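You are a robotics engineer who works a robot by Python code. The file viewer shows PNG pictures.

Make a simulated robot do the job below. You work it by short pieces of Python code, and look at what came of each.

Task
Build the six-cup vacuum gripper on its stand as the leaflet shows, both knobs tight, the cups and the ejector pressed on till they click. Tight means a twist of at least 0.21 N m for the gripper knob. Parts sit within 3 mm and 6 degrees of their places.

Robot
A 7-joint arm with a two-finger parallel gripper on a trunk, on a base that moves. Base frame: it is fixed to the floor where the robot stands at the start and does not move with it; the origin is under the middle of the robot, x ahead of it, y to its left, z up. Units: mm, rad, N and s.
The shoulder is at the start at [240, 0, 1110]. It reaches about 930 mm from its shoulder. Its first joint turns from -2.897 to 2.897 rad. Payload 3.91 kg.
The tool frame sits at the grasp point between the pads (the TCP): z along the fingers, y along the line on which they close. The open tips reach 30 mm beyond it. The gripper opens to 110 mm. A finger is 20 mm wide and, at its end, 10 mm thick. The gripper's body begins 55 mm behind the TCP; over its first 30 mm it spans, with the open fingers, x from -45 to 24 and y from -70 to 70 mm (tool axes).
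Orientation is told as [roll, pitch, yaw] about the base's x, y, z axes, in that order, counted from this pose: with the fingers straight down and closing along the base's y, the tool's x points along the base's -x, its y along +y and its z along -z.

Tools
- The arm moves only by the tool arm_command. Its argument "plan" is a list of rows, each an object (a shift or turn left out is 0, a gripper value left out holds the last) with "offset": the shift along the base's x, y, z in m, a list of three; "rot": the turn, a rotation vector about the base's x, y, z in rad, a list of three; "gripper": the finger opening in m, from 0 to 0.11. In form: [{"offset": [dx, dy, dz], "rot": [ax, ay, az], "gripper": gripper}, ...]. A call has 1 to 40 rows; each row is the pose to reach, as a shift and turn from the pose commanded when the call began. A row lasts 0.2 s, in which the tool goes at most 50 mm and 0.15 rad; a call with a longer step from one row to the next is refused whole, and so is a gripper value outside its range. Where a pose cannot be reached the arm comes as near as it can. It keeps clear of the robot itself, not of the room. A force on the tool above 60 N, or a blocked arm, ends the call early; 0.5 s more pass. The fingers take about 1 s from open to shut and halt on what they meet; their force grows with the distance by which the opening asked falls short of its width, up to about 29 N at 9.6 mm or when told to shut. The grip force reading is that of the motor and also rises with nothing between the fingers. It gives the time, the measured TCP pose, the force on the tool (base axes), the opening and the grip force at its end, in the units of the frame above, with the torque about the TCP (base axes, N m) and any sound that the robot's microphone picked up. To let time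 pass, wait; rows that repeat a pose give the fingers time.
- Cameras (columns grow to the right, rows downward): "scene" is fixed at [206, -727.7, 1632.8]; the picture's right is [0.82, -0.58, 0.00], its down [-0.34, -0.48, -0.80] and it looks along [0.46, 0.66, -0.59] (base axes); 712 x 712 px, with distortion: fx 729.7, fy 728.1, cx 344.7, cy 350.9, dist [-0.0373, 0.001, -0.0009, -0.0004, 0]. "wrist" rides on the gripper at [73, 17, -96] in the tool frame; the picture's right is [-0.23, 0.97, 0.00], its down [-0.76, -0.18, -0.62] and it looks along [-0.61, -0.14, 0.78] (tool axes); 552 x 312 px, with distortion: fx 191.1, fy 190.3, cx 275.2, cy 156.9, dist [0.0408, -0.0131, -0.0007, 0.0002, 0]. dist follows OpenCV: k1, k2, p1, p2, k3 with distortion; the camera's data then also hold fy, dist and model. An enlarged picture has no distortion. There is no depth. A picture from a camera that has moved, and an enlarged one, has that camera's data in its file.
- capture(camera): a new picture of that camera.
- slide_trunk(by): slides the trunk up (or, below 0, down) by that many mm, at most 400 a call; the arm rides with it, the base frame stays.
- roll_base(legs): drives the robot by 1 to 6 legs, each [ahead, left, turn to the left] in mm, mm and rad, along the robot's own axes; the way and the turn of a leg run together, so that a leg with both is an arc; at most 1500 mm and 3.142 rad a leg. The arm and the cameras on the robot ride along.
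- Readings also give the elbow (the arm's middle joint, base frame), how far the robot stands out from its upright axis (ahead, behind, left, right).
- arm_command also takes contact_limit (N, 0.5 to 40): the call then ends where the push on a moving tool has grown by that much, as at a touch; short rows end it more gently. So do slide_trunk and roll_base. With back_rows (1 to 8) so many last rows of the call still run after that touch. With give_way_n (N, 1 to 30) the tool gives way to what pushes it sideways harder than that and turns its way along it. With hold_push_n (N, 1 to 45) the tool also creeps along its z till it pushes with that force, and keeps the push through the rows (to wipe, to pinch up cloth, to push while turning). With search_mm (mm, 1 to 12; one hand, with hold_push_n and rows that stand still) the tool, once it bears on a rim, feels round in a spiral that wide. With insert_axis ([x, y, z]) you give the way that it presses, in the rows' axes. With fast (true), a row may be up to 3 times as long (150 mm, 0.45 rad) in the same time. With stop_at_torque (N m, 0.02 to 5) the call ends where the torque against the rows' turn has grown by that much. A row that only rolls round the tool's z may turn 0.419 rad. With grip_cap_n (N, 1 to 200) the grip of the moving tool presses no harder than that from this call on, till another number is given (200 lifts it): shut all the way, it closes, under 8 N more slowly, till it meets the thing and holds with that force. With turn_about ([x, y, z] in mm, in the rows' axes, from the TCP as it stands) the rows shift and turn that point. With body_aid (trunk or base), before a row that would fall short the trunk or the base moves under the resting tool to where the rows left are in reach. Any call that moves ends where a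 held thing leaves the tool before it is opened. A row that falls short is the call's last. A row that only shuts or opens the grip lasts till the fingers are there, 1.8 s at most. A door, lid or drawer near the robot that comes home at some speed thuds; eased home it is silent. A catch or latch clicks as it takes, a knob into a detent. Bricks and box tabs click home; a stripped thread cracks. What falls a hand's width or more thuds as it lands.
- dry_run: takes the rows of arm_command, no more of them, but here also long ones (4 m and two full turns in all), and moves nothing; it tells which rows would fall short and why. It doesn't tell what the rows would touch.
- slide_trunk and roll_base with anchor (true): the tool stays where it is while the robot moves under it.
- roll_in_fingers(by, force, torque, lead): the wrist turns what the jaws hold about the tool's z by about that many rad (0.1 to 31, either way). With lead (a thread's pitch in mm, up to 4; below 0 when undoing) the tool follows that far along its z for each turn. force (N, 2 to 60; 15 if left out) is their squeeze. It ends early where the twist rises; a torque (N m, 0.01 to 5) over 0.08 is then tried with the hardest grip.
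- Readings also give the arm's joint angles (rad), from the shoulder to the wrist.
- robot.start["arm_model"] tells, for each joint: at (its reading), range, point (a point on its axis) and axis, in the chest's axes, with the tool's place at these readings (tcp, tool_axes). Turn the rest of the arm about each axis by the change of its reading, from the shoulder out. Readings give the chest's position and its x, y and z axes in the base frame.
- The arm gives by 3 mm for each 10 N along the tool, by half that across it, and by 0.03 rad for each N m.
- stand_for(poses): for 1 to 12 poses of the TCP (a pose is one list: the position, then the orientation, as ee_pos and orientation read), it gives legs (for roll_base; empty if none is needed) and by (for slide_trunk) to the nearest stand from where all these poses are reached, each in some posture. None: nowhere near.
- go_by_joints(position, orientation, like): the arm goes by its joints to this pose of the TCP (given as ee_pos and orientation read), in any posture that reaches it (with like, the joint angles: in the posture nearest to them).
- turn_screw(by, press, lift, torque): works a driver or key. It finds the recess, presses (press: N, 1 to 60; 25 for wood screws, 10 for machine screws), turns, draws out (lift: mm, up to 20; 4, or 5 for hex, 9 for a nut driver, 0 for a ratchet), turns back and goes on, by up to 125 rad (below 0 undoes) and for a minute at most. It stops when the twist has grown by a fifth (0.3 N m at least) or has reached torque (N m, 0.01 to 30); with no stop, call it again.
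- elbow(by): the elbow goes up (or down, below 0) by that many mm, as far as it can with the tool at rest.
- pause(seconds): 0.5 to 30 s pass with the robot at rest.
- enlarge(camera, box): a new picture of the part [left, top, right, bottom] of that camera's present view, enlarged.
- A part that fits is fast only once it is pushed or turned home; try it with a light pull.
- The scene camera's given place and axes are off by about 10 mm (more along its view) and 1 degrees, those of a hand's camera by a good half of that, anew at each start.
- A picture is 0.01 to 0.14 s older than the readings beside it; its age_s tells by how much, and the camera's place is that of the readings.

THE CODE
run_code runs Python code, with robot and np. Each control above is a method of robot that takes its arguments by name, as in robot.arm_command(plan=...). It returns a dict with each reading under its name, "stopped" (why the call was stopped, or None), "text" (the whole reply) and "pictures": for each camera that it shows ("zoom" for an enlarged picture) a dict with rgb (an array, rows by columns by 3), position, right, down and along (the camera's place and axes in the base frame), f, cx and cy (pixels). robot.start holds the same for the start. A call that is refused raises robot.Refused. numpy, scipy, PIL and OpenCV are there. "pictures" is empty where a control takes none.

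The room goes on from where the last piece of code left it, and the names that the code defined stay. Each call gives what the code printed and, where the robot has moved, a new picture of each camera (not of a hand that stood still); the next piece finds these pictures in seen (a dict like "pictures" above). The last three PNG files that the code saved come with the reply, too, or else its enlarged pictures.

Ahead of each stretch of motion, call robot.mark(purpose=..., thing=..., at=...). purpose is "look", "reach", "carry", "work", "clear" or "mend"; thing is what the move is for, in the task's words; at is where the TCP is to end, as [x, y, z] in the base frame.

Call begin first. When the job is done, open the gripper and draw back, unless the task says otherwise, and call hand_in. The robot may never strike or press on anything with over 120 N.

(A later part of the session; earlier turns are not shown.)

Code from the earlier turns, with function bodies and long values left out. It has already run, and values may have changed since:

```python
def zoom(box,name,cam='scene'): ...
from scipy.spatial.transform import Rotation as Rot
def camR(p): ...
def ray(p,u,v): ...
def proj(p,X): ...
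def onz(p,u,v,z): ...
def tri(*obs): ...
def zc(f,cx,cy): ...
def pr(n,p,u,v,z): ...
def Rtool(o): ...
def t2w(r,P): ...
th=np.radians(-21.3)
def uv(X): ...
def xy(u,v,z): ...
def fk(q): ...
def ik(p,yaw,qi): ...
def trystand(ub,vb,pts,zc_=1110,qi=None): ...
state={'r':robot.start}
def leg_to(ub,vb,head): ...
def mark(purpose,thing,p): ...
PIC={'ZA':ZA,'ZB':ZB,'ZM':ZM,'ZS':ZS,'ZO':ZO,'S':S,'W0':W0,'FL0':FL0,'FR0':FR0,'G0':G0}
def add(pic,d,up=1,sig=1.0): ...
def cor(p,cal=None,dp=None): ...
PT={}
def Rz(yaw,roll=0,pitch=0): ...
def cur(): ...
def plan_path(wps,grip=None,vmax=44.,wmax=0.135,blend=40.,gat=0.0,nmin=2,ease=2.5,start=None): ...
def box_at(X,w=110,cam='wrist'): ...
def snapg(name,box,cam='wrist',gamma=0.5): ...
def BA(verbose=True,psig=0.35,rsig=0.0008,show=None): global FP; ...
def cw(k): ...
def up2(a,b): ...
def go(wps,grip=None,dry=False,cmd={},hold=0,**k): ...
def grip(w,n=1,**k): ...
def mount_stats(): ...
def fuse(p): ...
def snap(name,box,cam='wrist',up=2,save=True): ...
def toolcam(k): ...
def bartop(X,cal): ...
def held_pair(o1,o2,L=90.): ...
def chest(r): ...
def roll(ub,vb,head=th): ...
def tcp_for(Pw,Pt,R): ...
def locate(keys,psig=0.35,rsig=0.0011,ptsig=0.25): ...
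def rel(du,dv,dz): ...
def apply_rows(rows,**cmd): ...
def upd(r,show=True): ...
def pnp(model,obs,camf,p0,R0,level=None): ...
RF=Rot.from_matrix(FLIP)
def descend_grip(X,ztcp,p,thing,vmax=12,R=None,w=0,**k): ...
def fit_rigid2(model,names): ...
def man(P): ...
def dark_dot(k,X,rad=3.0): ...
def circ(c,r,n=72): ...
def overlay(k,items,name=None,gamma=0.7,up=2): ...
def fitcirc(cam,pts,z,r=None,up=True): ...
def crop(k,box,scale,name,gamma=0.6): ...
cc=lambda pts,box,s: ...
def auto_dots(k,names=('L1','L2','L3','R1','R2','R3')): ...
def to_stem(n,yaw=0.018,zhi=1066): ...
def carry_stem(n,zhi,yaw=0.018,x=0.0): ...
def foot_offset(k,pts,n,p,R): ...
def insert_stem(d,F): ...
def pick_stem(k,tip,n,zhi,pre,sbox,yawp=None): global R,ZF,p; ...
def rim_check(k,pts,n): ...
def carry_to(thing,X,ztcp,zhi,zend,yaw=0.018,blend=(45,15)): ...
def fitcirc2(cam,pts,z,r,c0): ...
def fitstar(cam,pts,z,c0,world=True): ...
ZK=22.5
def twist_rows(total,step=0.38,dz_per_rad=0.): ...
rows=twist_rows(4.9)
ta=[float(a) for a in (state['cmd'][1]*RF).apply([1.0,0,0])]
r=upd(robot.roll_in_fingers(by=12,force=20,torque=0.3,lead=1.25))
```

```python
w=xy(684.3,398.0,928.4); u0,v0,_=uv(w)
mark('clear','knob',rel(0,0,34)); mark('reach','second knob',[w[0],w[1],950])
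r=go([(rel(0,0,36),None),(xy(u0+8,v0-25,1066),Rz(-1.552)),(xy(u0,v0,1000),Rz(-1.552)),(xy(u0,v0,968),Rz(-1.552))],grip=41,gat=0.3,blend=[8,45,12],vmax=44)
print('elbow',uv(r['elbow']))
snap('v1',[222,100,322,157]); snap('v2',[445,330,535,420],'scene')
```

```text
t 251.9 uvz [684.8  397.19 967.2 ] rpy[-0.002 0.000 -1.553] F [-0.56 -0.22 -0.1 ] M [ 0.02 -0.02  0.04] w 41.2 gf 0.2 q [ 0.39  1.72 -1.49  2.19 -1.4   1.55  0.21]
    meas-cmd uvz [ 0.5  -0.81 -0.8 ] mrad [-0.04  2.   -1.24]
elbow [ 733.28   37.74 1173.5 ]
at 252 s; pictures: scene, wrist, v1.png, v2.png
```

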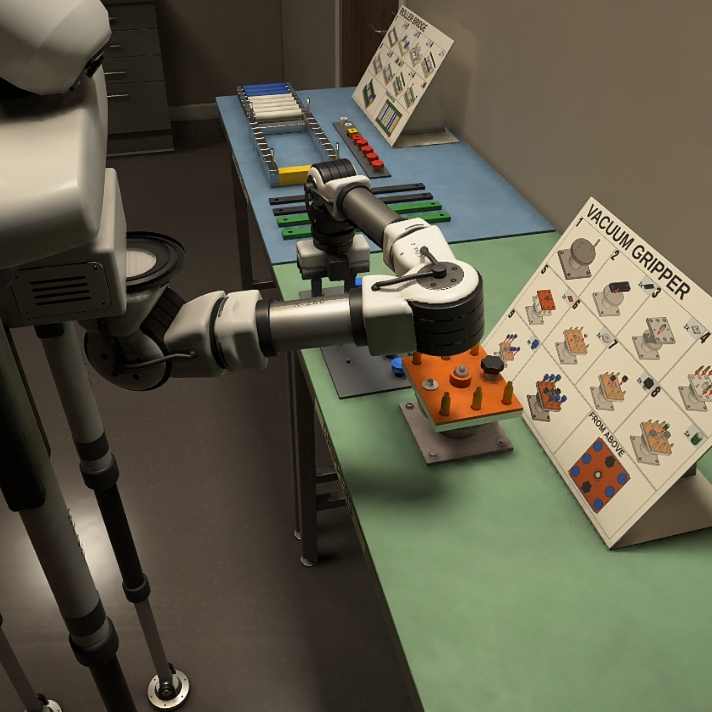

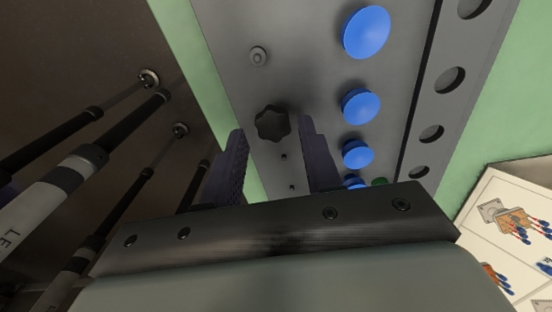

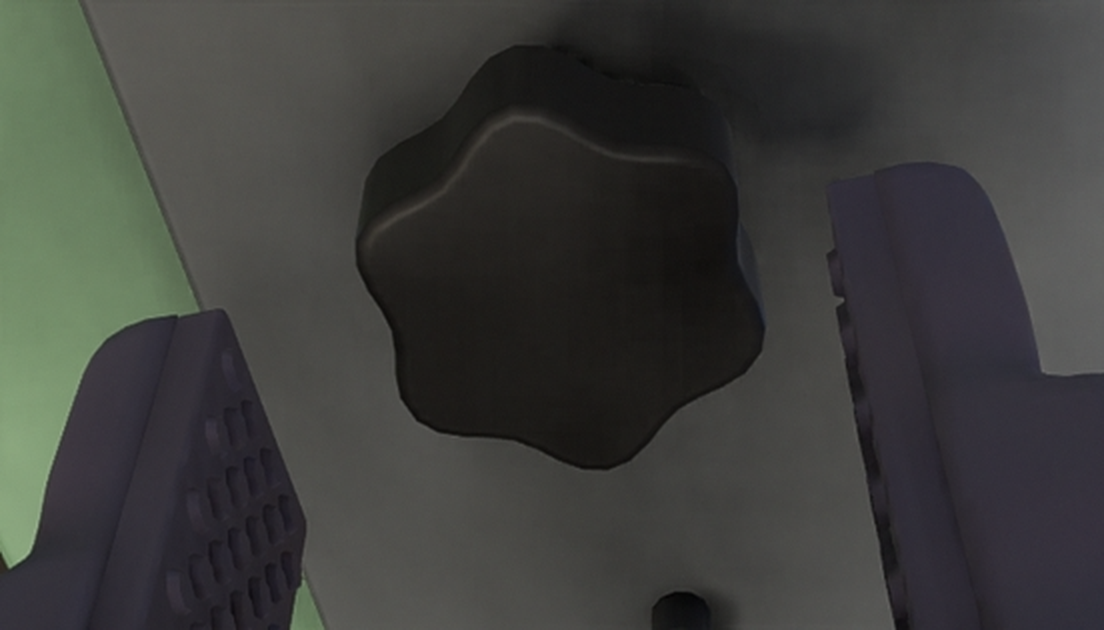

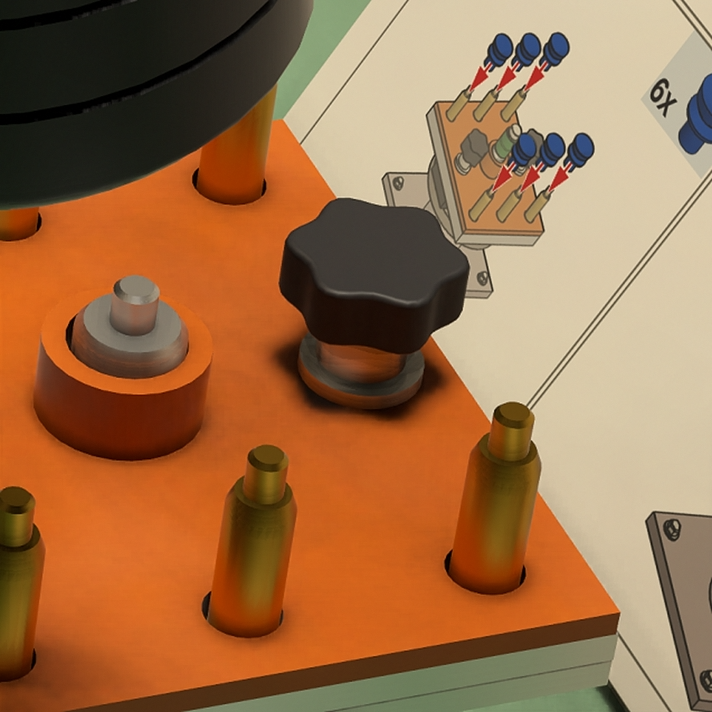

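```python
p=PIC['v1']['rd']['ee_pos']
x=fitstar(cw('v1'),[(524,108),(570,122),(615,148),(705,157),(735,185),(738,255),(765,330),(750,370),(680,410),(638,455),(602,470),(520,441),(450,435),(403,400),(395,345),(357,252),(385,212),(447,180),(485,130)],927.8,None)
r=descend_grip(xy(x[0]+0.0,x[1],928),949.8,p,'second knob',vmax=8,R=Rz(x[2]-2*np.pi/3))
snap('v3',[222,100,322,157]); ZK=(2*PIC['v3']['rd']['ee_pos'][2]+state['cmd'][0][2])/3-928.7; print('knob top in tool',ZK)
if 26<r['grip_width']<30:
    r=carry_to('second knob',PT['studN']+xy(0.3,0,0),1000+ZK+22+3.5,1086,1041)
    snap('v4',[222,100,322,157]); snap('v5',[130,30,400,220])
```

```text
star [685.   396.82] lobe deg 30.4 [14.59  1.32] max res 0.23
t 253.1 uvz [685.65 397.2  951.  ] rpy[-0.001 0.000 -1.563] F [ 0.04 -0.09 -0.4 ] M [ 0.02  0.02 -0.01] w 41.2 gf 0.1 q [ 0.4   1.71 -1.53  2.19 -1.44  1.52  0.22]
    meas-cmd uvz [0.5  0.18 0.84] mrad [-0.01  1.    0.73]
t 253.8 uvz [685.65 397.2  950.9 ] rpy[-0.001 0.000 -1.563] F [ 1.41 -0.31 -0.1 ] M [0. 0. 0.] w 27.9 gf 28.5 q [ 0.4   1.71 -1.53  2.19 -1.44  1.52  0.22]
    mean force: [0.13, 0.32, 0.04]
    meas-cmd uvz [0.32 0.12 0.45] mrad [-0.    0.65  0.47]
knob top in tool 21.8778522511069
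t 257.9 uvz [ 756.57  118.41 1046.  ] rpy[-0.004 0.000 0.018] F [-0.66  0.6  -1.2 ] M [-0.02  0.02 -0.01] w 27.9 gf 28.9 q [ 1.21  1.78 -1.28  2.19 -1.23  1.68 -2.12]
    meas-cmd uvz [-1.14  0.66 -1.38] mrad [-4.   -0.07 -0.24]
at 258 s; pictures: scene, wrist, v3.png, v4.png, v5.png
```

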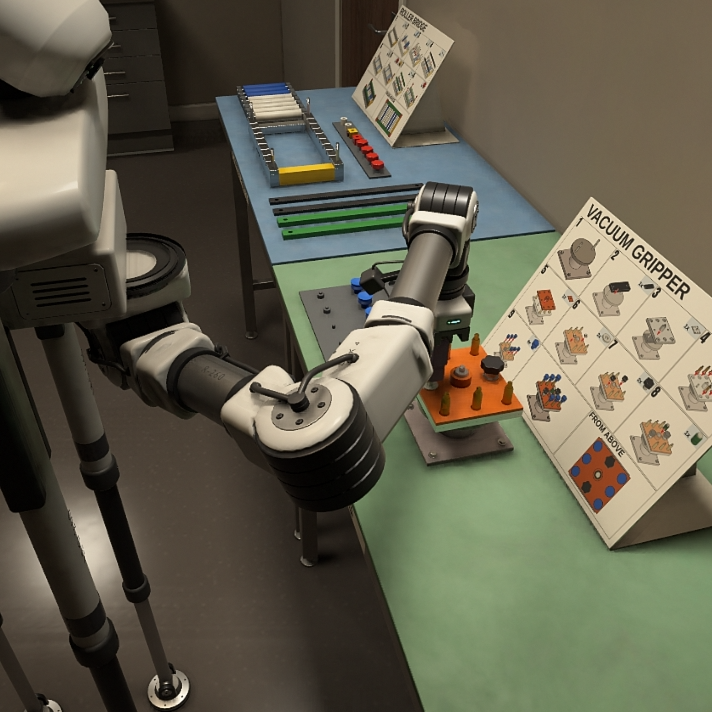

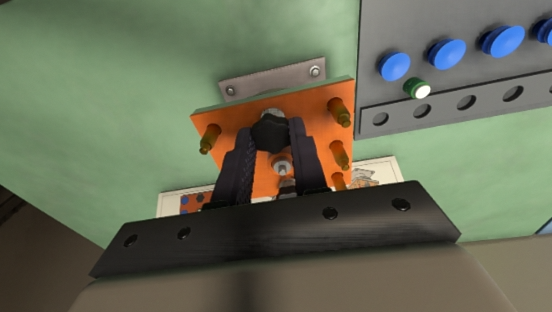

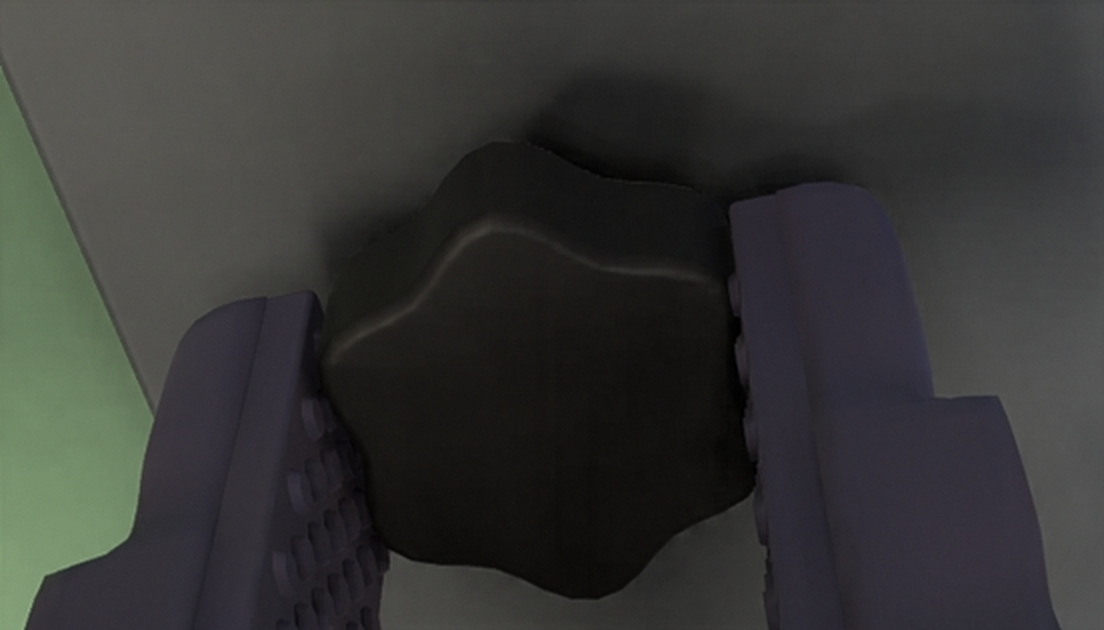

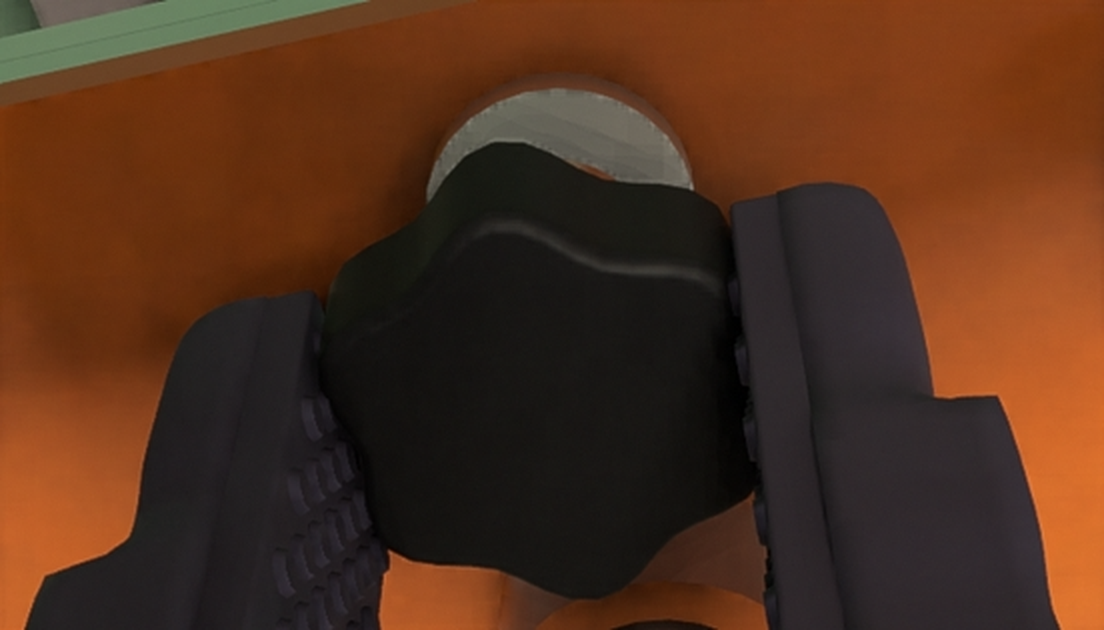

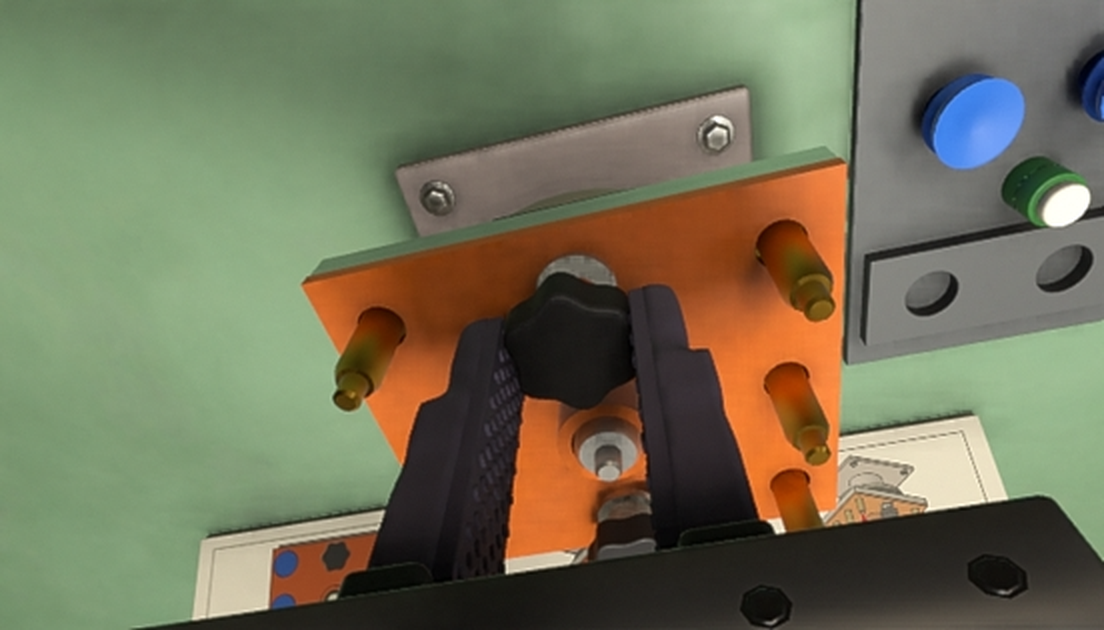

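```python
add('v5',dict(boltFR=(434,200),boltFL=(716,137),tL1=(821,309),tL2=(819,455),tR1=(346,400),rk6=(931,293),ptip=(609,471),ej=(1066,206)),2,1.0)
p,R=locate(['v5'],psig=0.45); Rt=R*RF
kx=fitstar(toolcam('v3'),[(500,215),(548,231),(600,260),(690,266),(722,283),(745,497),(675,536),(628,585),(587,599),(540,590),(498,569),(420,562),(388,548),(364,472),(321,370),(352,324),(413,292),(452,241)],ZK+0.6,None,world=False)
K=p+Rt.apply([kx[0],0,ZK+22]); d=uv(PT['studN'])-uv(K); print('need',d)
wv=uv([*fitcirc2(cw('v4'),[(560,88),(480,112),(640,115),(427,195),(692,185)],992,11,PT['studN'])[0],0])-uv(PT['studN']); print('washer',wv[:2])
assert np.linalg.norm(d[:2])<3
rows=[(d[0],d[1],0)]+[(d[0],d[1],z) for z in (-1.5,-3,-4.5,-6,-7.5,-9)]
r=apply_rows([{'offset':list(map(float,xy(*x)/1000))} for x in rows],contact_limit=4)
snap('v7',[130,30,400,220]); print('knob bottom',PIC['v7']['rd']['ee_pos'][2]-ZK-22)
```

```text
located [ 756.41  118.76 1046.24] mrad [-3.35  0.   20.42] d [0.51 0.36 0.02] cost 6.4
star [-0.16 -0.39] lobe deg 0.3 [14.68  1.32] max res 0.24
need [ 0.84 -0.86 -2.5 ]
washer [0.2  1.06]
t 259.9 uvz [ 757.73  117.36 1041.2 ] rpy[-0.003 0.000 0.018] F [ 0.28  0.11 -0.3 ] M [-0.01 -0.01 -0.03] w 27.9 gf 28.7 q [ 1.2   1.78 -1.29  2.19 -1.24  1.67 -2.13]
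    stopped in row 7: the force on the tool changed by as much as was asked; the commanded pose now lies on the row's line, as far along as the tool got
    cmd on line; meas-cmd [-0.42  0.24  0.  ]
knob bottom 996.7050344753044
at 260 s; pictures: scene, wrist, v7.png
```

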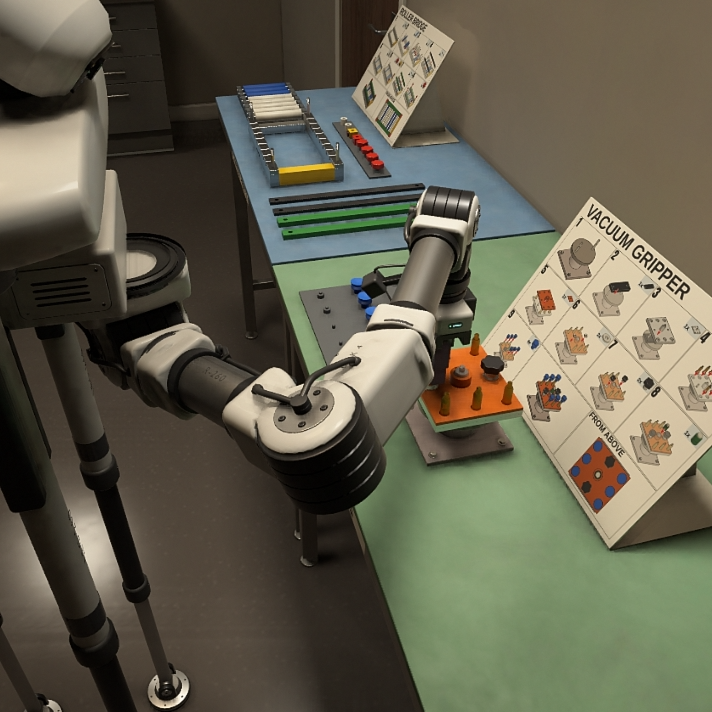

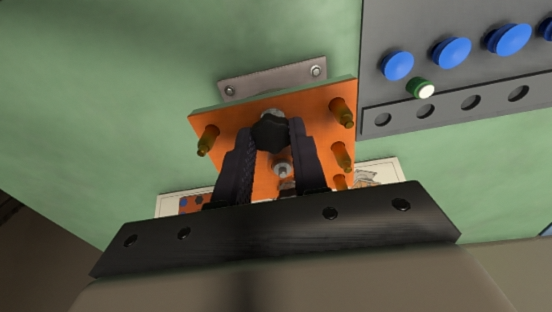

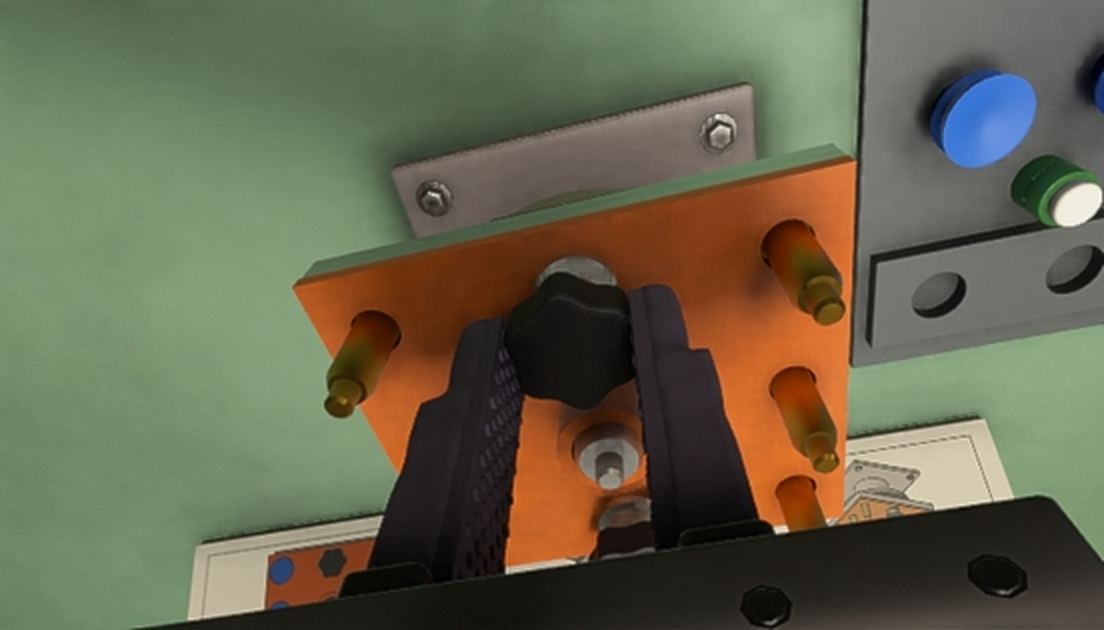

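```python
rows=twist_rows(4.19)
print(robot.dry_run(plan=rows)['text'])
mark('work','second knob',state['cmd'][0]-[0,0,5])
r=apply_rows(rows,hold_push_n=5,stop_at_torque=0.12)
snap('v9',[130,0,400,190]); snap('v10',[385,335,475,425],'scene')
print('knob bottom',PIC['v9']['rd']['ee_pos'][2]-ZK-22)
```

```text
every row is in reach
t 262.9 uvz [ 757.47  119.41 1040.1 ] rpy[-0.002 -0.002 2.118] F [-1.25  4.02  4.6 ] M [-0.04  0.05  0.03] w 27.9 gf 29.0 q [ 1.28  2.12 -1.45  2.2  -1.05  1.35  1.92]
    (cmd reset to measured)
knob bottom 996.2176620882557
at 263 s; pictures: scene, wrist, v9.png, v10.png
```

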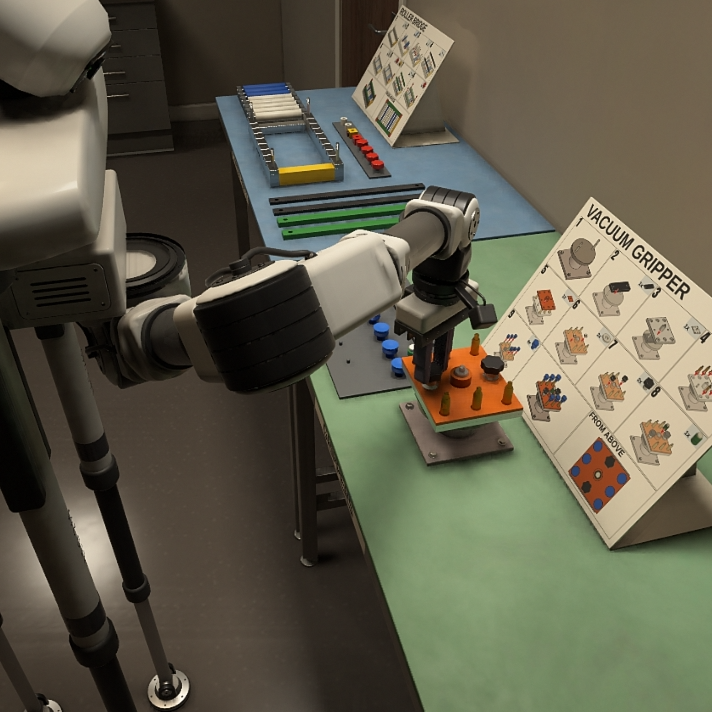

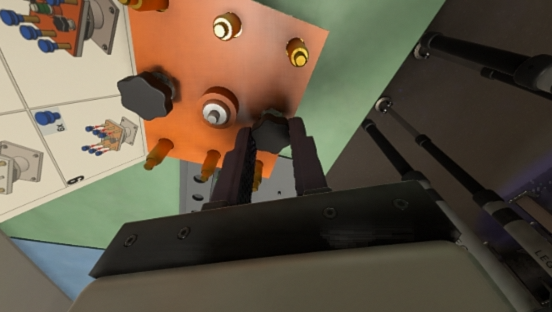

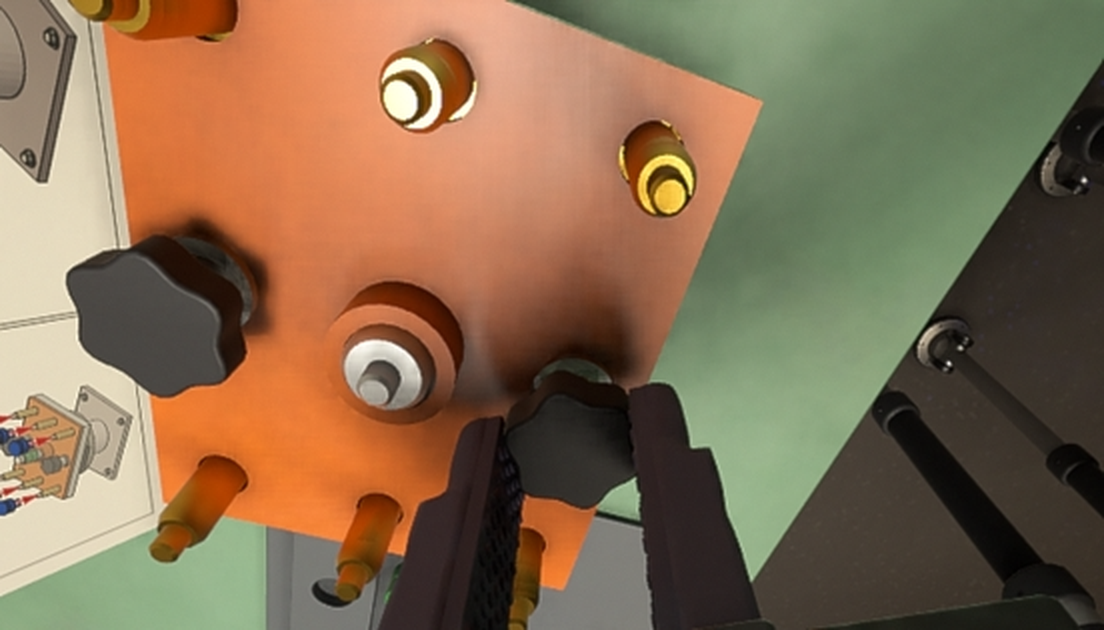

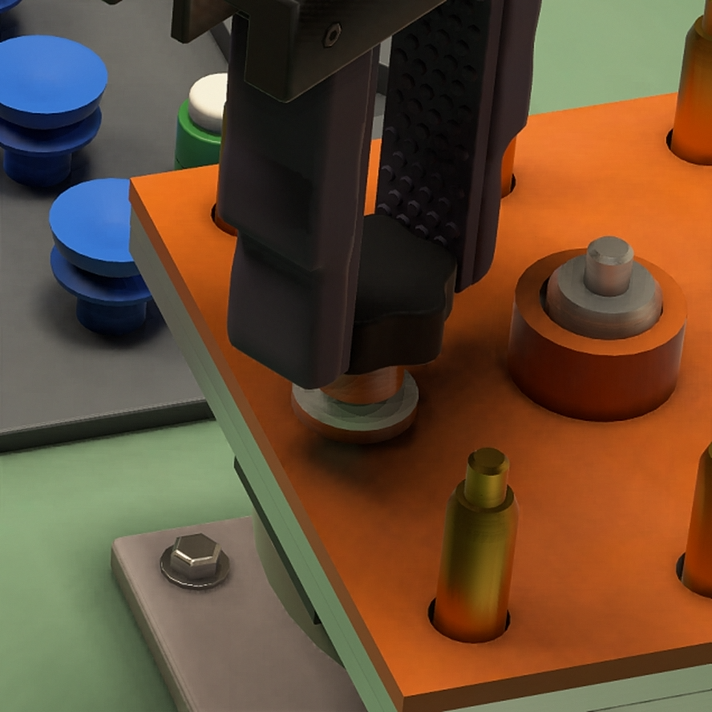

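```python
mark('work','second knob',np.array(state['r']['ee_pos'])-[0,0,4])
r=upd(robot.roll_in_fingers(by=26,force=20,torque=0.3,lead=1.25)); state['cmd']=cur()
snap('w1',[130,0,400,190]); snap('w2',[385,335,475,425],'scene')
```

```text
t 322.3 uvz [ 758.17  116.78 1037.7 ] rpy[0.000 0.009 2.456] F [ 0.18 -0.47  0.5 ] M [0.02 0.02 0.01] w 44.3 gf 0.1 q [ 1.26  2.03 -1.41  2.2  -1.12  1.43  1.63]
    mean force: [0.05, -0.1, -0.08] | fingers rolled: 15.359 | strokes: 6
at 322 s; pictures: scene, wrist, w1.png, w2.png
```

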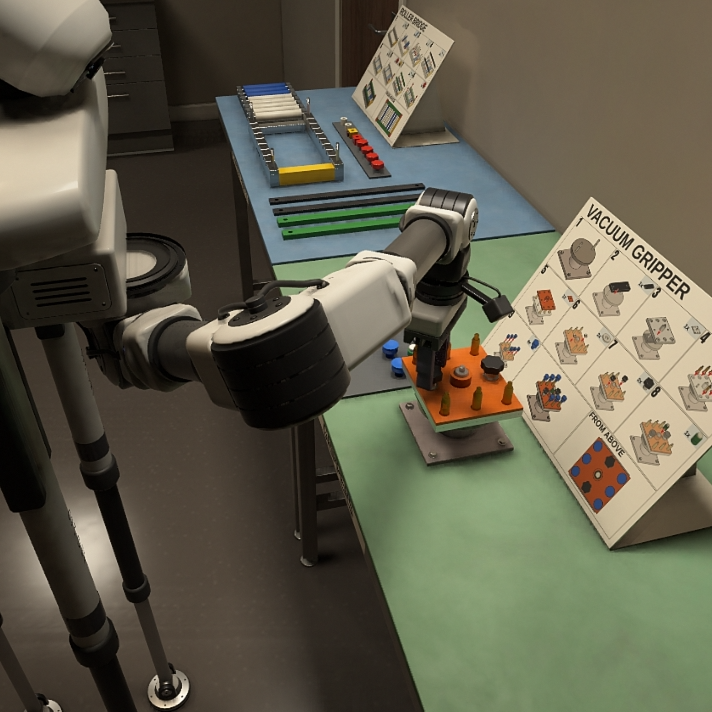

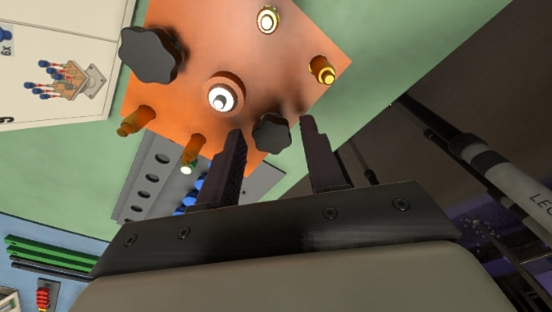

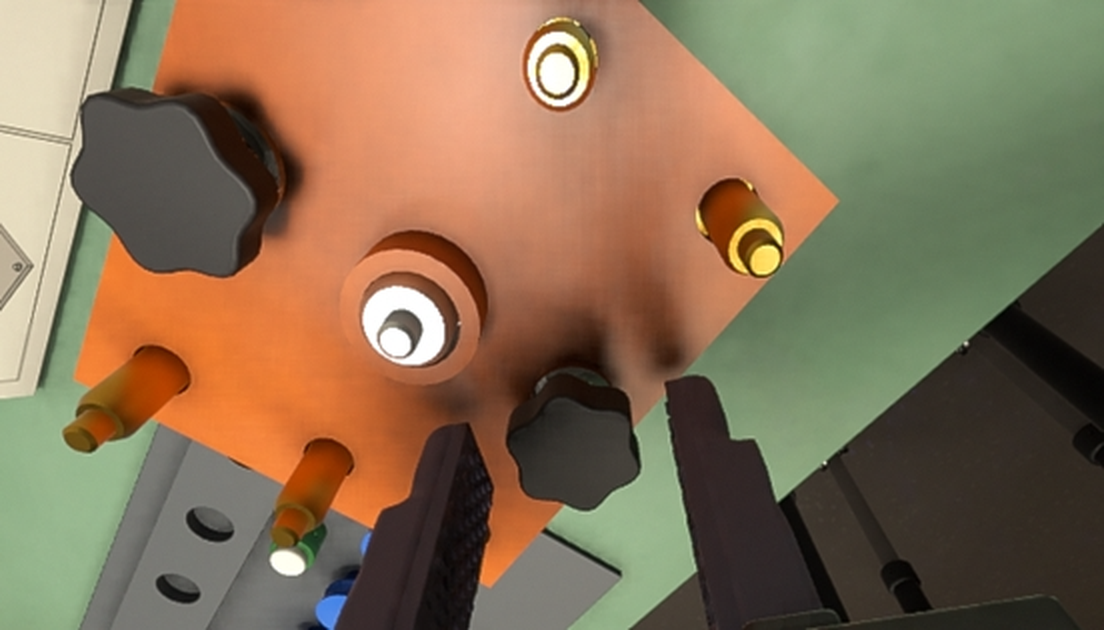

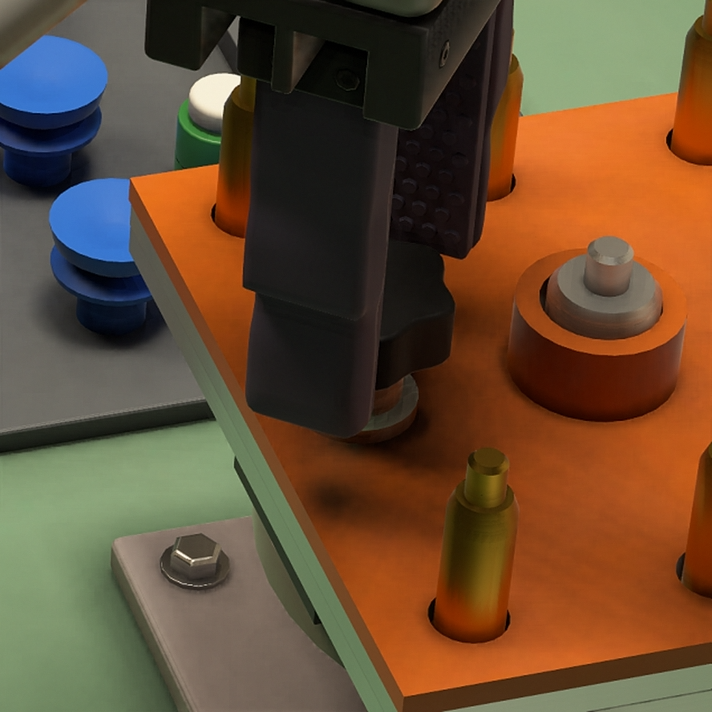

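```python
mark('work','second knob',np.array(state['r']['ee_pos'])-[0,0,1])
r=upd(robot.roll_in_fingers(by=12,force=20,torque=0.3,lead=1.25)); state['cmd']=cur()
snap('w3',[130,0,400,190]); snap('w4',[385,335,475,425],'scene')
```

```text
t 360.4 uvz [ 757.92  118.51 1038.4 ] rpy[0.009 0.003 -2.566] F [ 0.81 -0.43 -0.1 ] M [ 0.03 -0.02 -0.01] w 44.3 gf 0.0 q [ 1.18  1.68 -1.25  2.2  -1.3   1.76  0.5 ]
    mean force: [-0.12, -0.2, 0.05] | fingers rolled: 5.253 | strokes: 4 | stopped: the twist at the wrist rose to the torque asked for
at 360 s; pictures: scene, wrist, w3.png, w4.png
```

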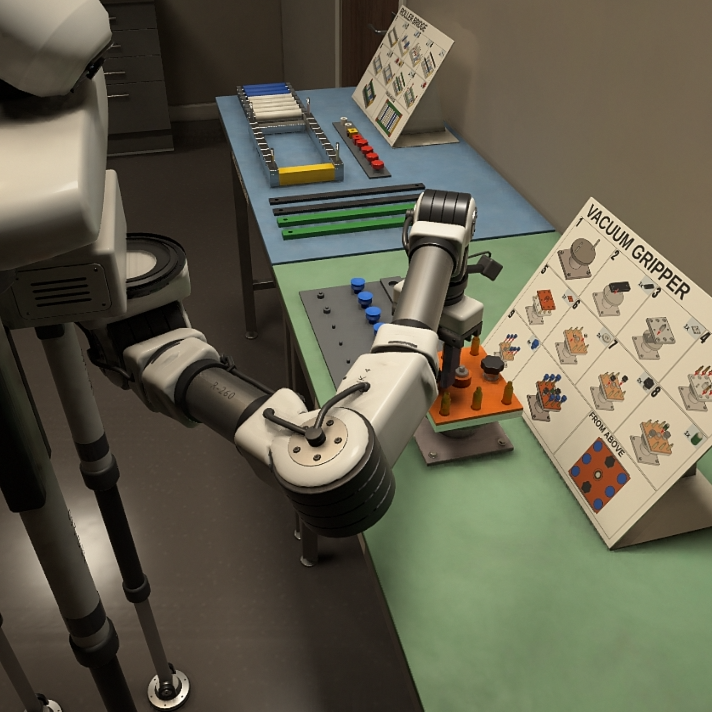

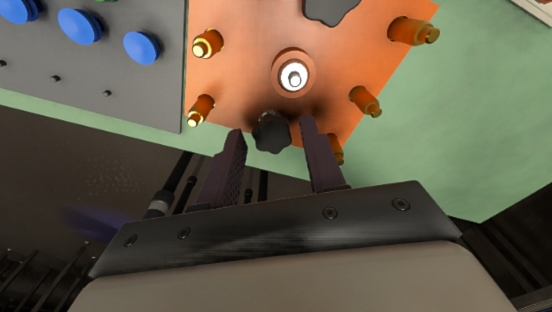

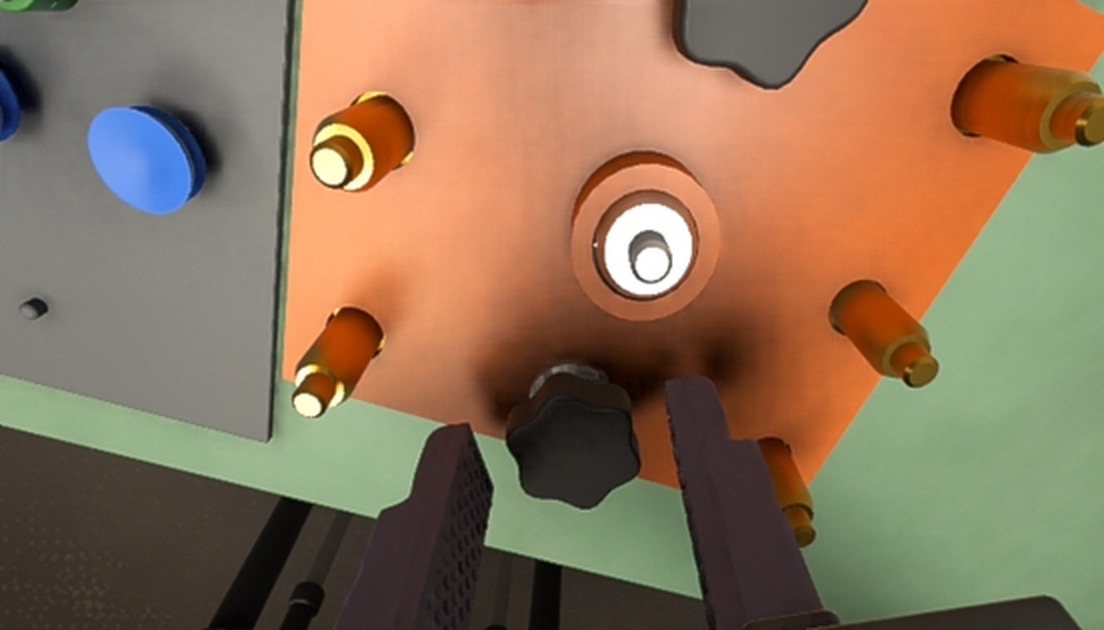

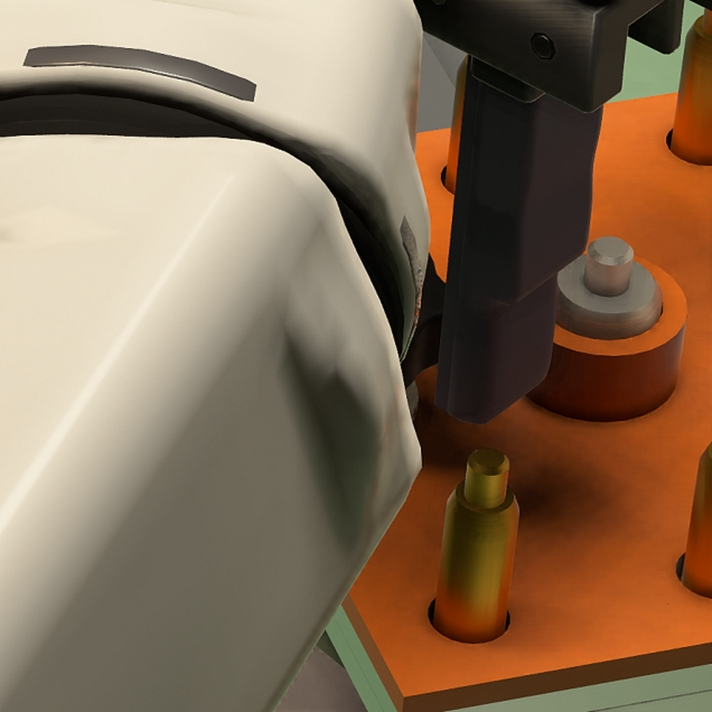

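```python
add('w1',dict(ptip=(395,343),tR1=(765,260),tR2=(557,73),tL3=(79,440),tL2=(285,536)),2,1.0); p,R=locate(['w1'],psig=0.6)
x=fitstar(cw('w1'),[(95,93),(150,100),(198,110),(225,160),(256,205),(240,243),(228,277),(185,272),(140,264),(105,218),(72,180),(82,135)],1013.4,None)
yk=x[2]-np.pi/6-np.pi/2   # closing line across flats
c=[yk-k*np.pi/3 for k in range(4)]; print(c); yk=min(c,key=lambda a:abs(a+2.6)); print('yaw',yk)
sF=PT['studF']; mark('reach','first knob',[sF[0],sF[1],1037])
a=state['cmd'][0].copy(); a[2]=1058; b=sF.copy(); b[2]=1058; c=sF.copy(); c[2]=1050
r=go([(a,Rz(-2.566)),(b,Rz(yk)),(c,Rz(yk))],grip=40,blend=[6,6],vmax=25)
snap('x1',[222,100,322,157])
```

```text
located [ 757.47  117.69 1037.79] mrad [  -0.53   10.38 2455.22] d [ 0.38  0.06 -0.08] cost 6.0
star [847.87 119.44] lobe deg 27.5 [14.79  1.12] max res 0.39
[np.float64(-1.6138209283082945), np.float64(-2.661018479504892), np.float64(-3.7082160307014895), np.float64(-4.755413581898088)]
yaw -2.661018479504892
t 362.2 uvz [ 848.49  118.83 1049.4 ] rpy[0.004 -0.002 -2.664] F [-1.02  0.68  0.5 ] M [ 0.01 -0.01 -0.01] w 40.4 gf 0.0 q [ 1.02  1.77 -1.35  1.89 -1.31  1.71  0.43]
    meas-cmd uvz [ 1.06 -0.41 -0.6 ] mrad [-4.47 -0.07 -3.22]
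at 362 s; pictures: scene, wrist, x1.png
```

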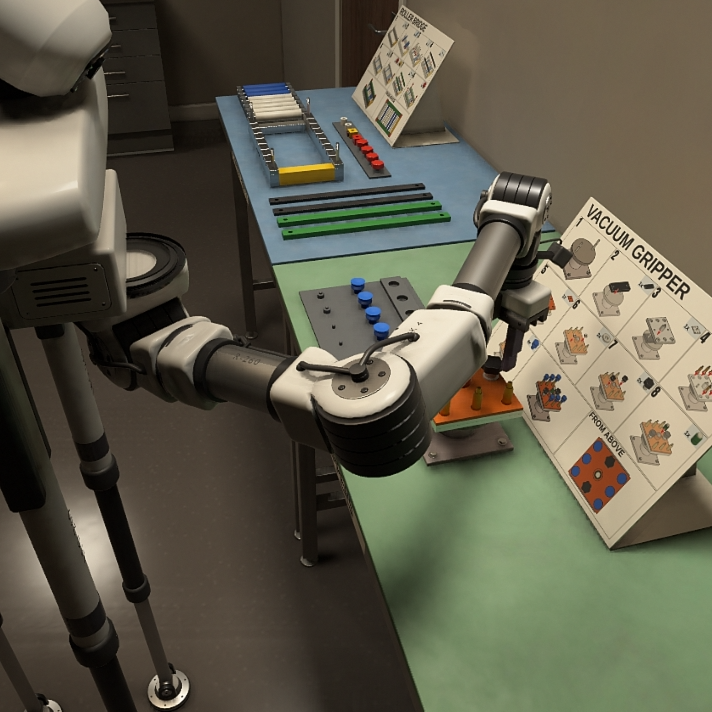

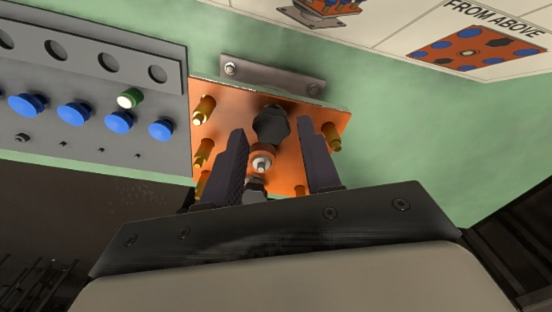

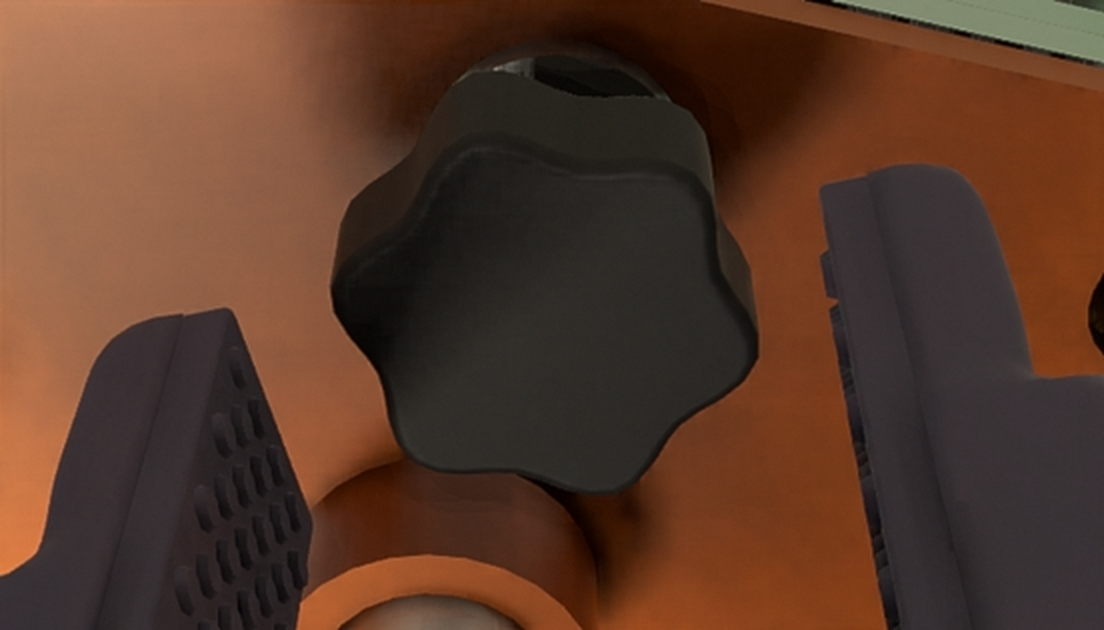

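```python
p=PIC['x1']['rd']['ee_pos']; yaw_now=PIC['x1']['rd']['orientation'][2]-th
x=fitstar(cw('x1'),[(492,135),(535,146),(585,170),(670,162),(708,190),(720,265),(758,345),(740,385),(680,425),(645,472),(605,493),(520,473),(440,472),(400,440),(382,380),(331,290),(350,252),(410,208),(445,160)],1013.4,None)
yk=x[2]-np.pi/6-np.pi/2-np.pi/3; print('yaw',yk,'now',yaw_now)
Rn=Rot.from_rotvec([0.002,0,yk-yaw_now])*state['cmd'][1]
d=np.array([x[0],x[1],0])-uv(p); print(d[:2])
r=go([(rel(d[0],d[1],-4),Rn),(rel(d[0],d[1],1036.6-p[2]),Rn)],vmax=6,blend=2,ease=1.5,cmd=dict(contact_limit=4))
if r['stopped'] is None:
    r=grip(0); snap('x2',[222,100,322,157])
```

```text
star [846.87 118.94] lobe deg 33.2 [14.68  1.31] max res 0.48
yaw -2.562230369479896 now -2.66405490365017
[-0.35  0.15]
t 363.3 uvz [ 846.43  120.82 1036.9 ] rpy[0.002 -0.004 -2.558] F [-0.77 -0.51 -0.3 ] M [-0.01  0.01  0.01] w 40.4 gf 0.0 q [ 1.03  1.75 -1.37  1.91 -1.33  1.7   0.33]
    meas-cmd uvz [-1.02  1.57 -0.67] mrad [-4.14  1.6   2.08]
t 364.1 uvz [ 847.61  118.06 1036.8 ] rpy[0.004 -0.004 -2.558] F [ 1.71 -1.91 -0.1 ] M [-0.02 -0.02 -0.05] w 27.7 gf 28.9 q [ 1.03  1.75 -1.37  1.91 -1.33  1.7   0.33]
    mean force: [0.37, -0.75, -0.3]
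    meas-cmd uvz [ 0.52 -1.74 -0.54] mrad [-4.36 -0.06  1.36]
at 364 s; pictures: scene, wrist, x2.png
```

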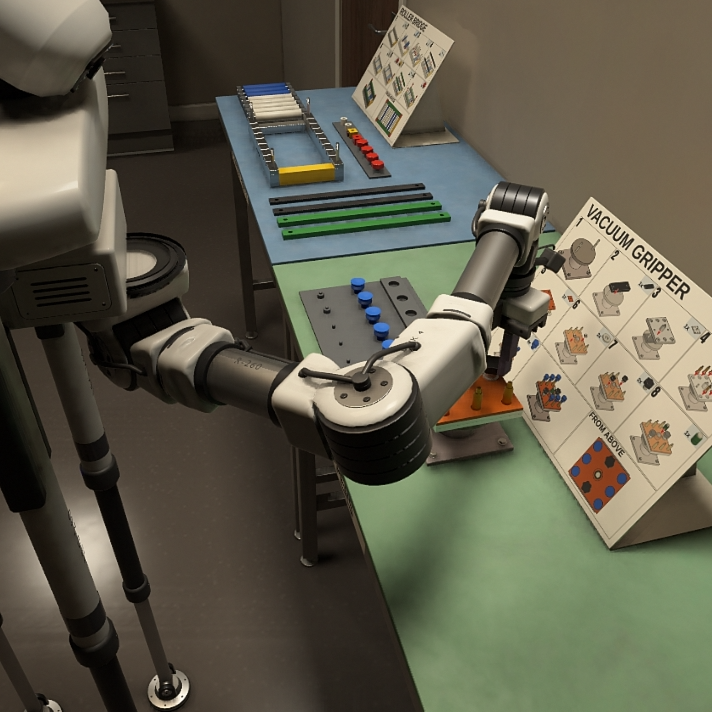

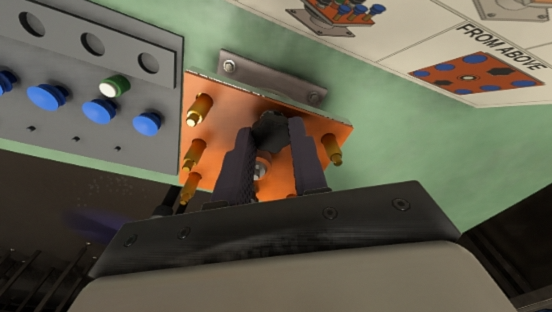

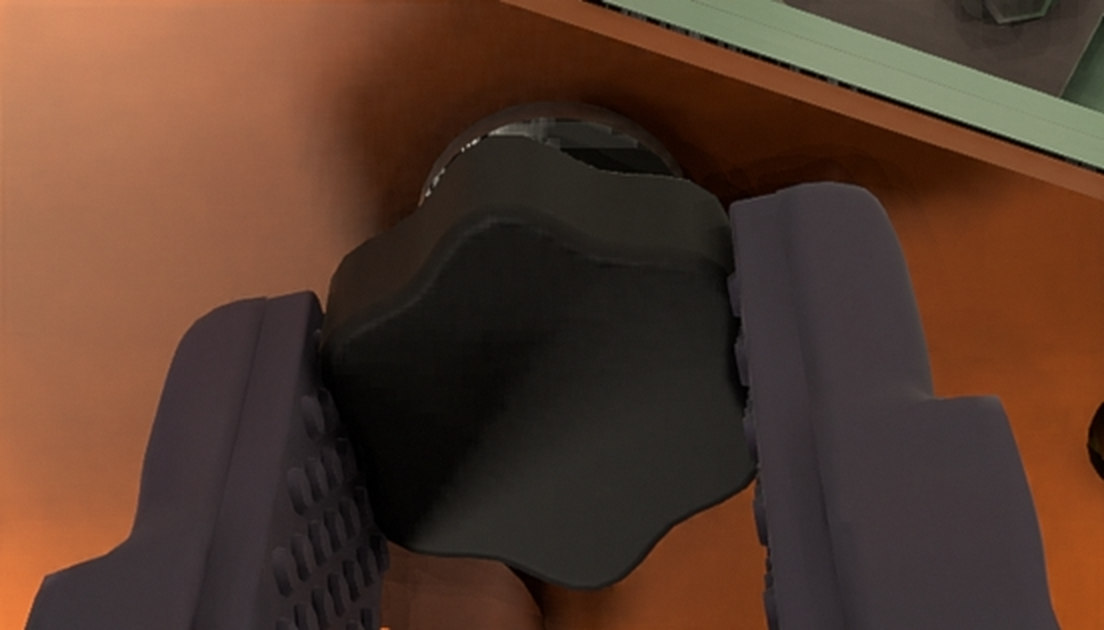

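```python
mark('work','first knob',state['cmd'][0])
rows=[{'rot':[0,0,-0.015*(i+1)]} for i in range(20)]
r=apply_rows(rows,stop_at_torque=0.27); print(r['moment'])
snap('x3',[222,100,322,157])
```

```text
t 365.0 uvz [ 847.65  117.97 1036.8 ] rpy[0.003 0.000 -2.566] F [-0.34 -0.24  0.6 ] M [ 0.02 -0.06 -0.13] w 27.7 gf 29.3 q [ 1.03  1.75 -1.37  1.91 -1.33  1.7   0.34]
    stopped in row 3: the torque grew by the amount asked; the commanded pose is now the measured one
    (cmd reset to measured)
[0.0, -0.06, -0.13]
at 365 s; pictures: scene, wrist, x3.png
```

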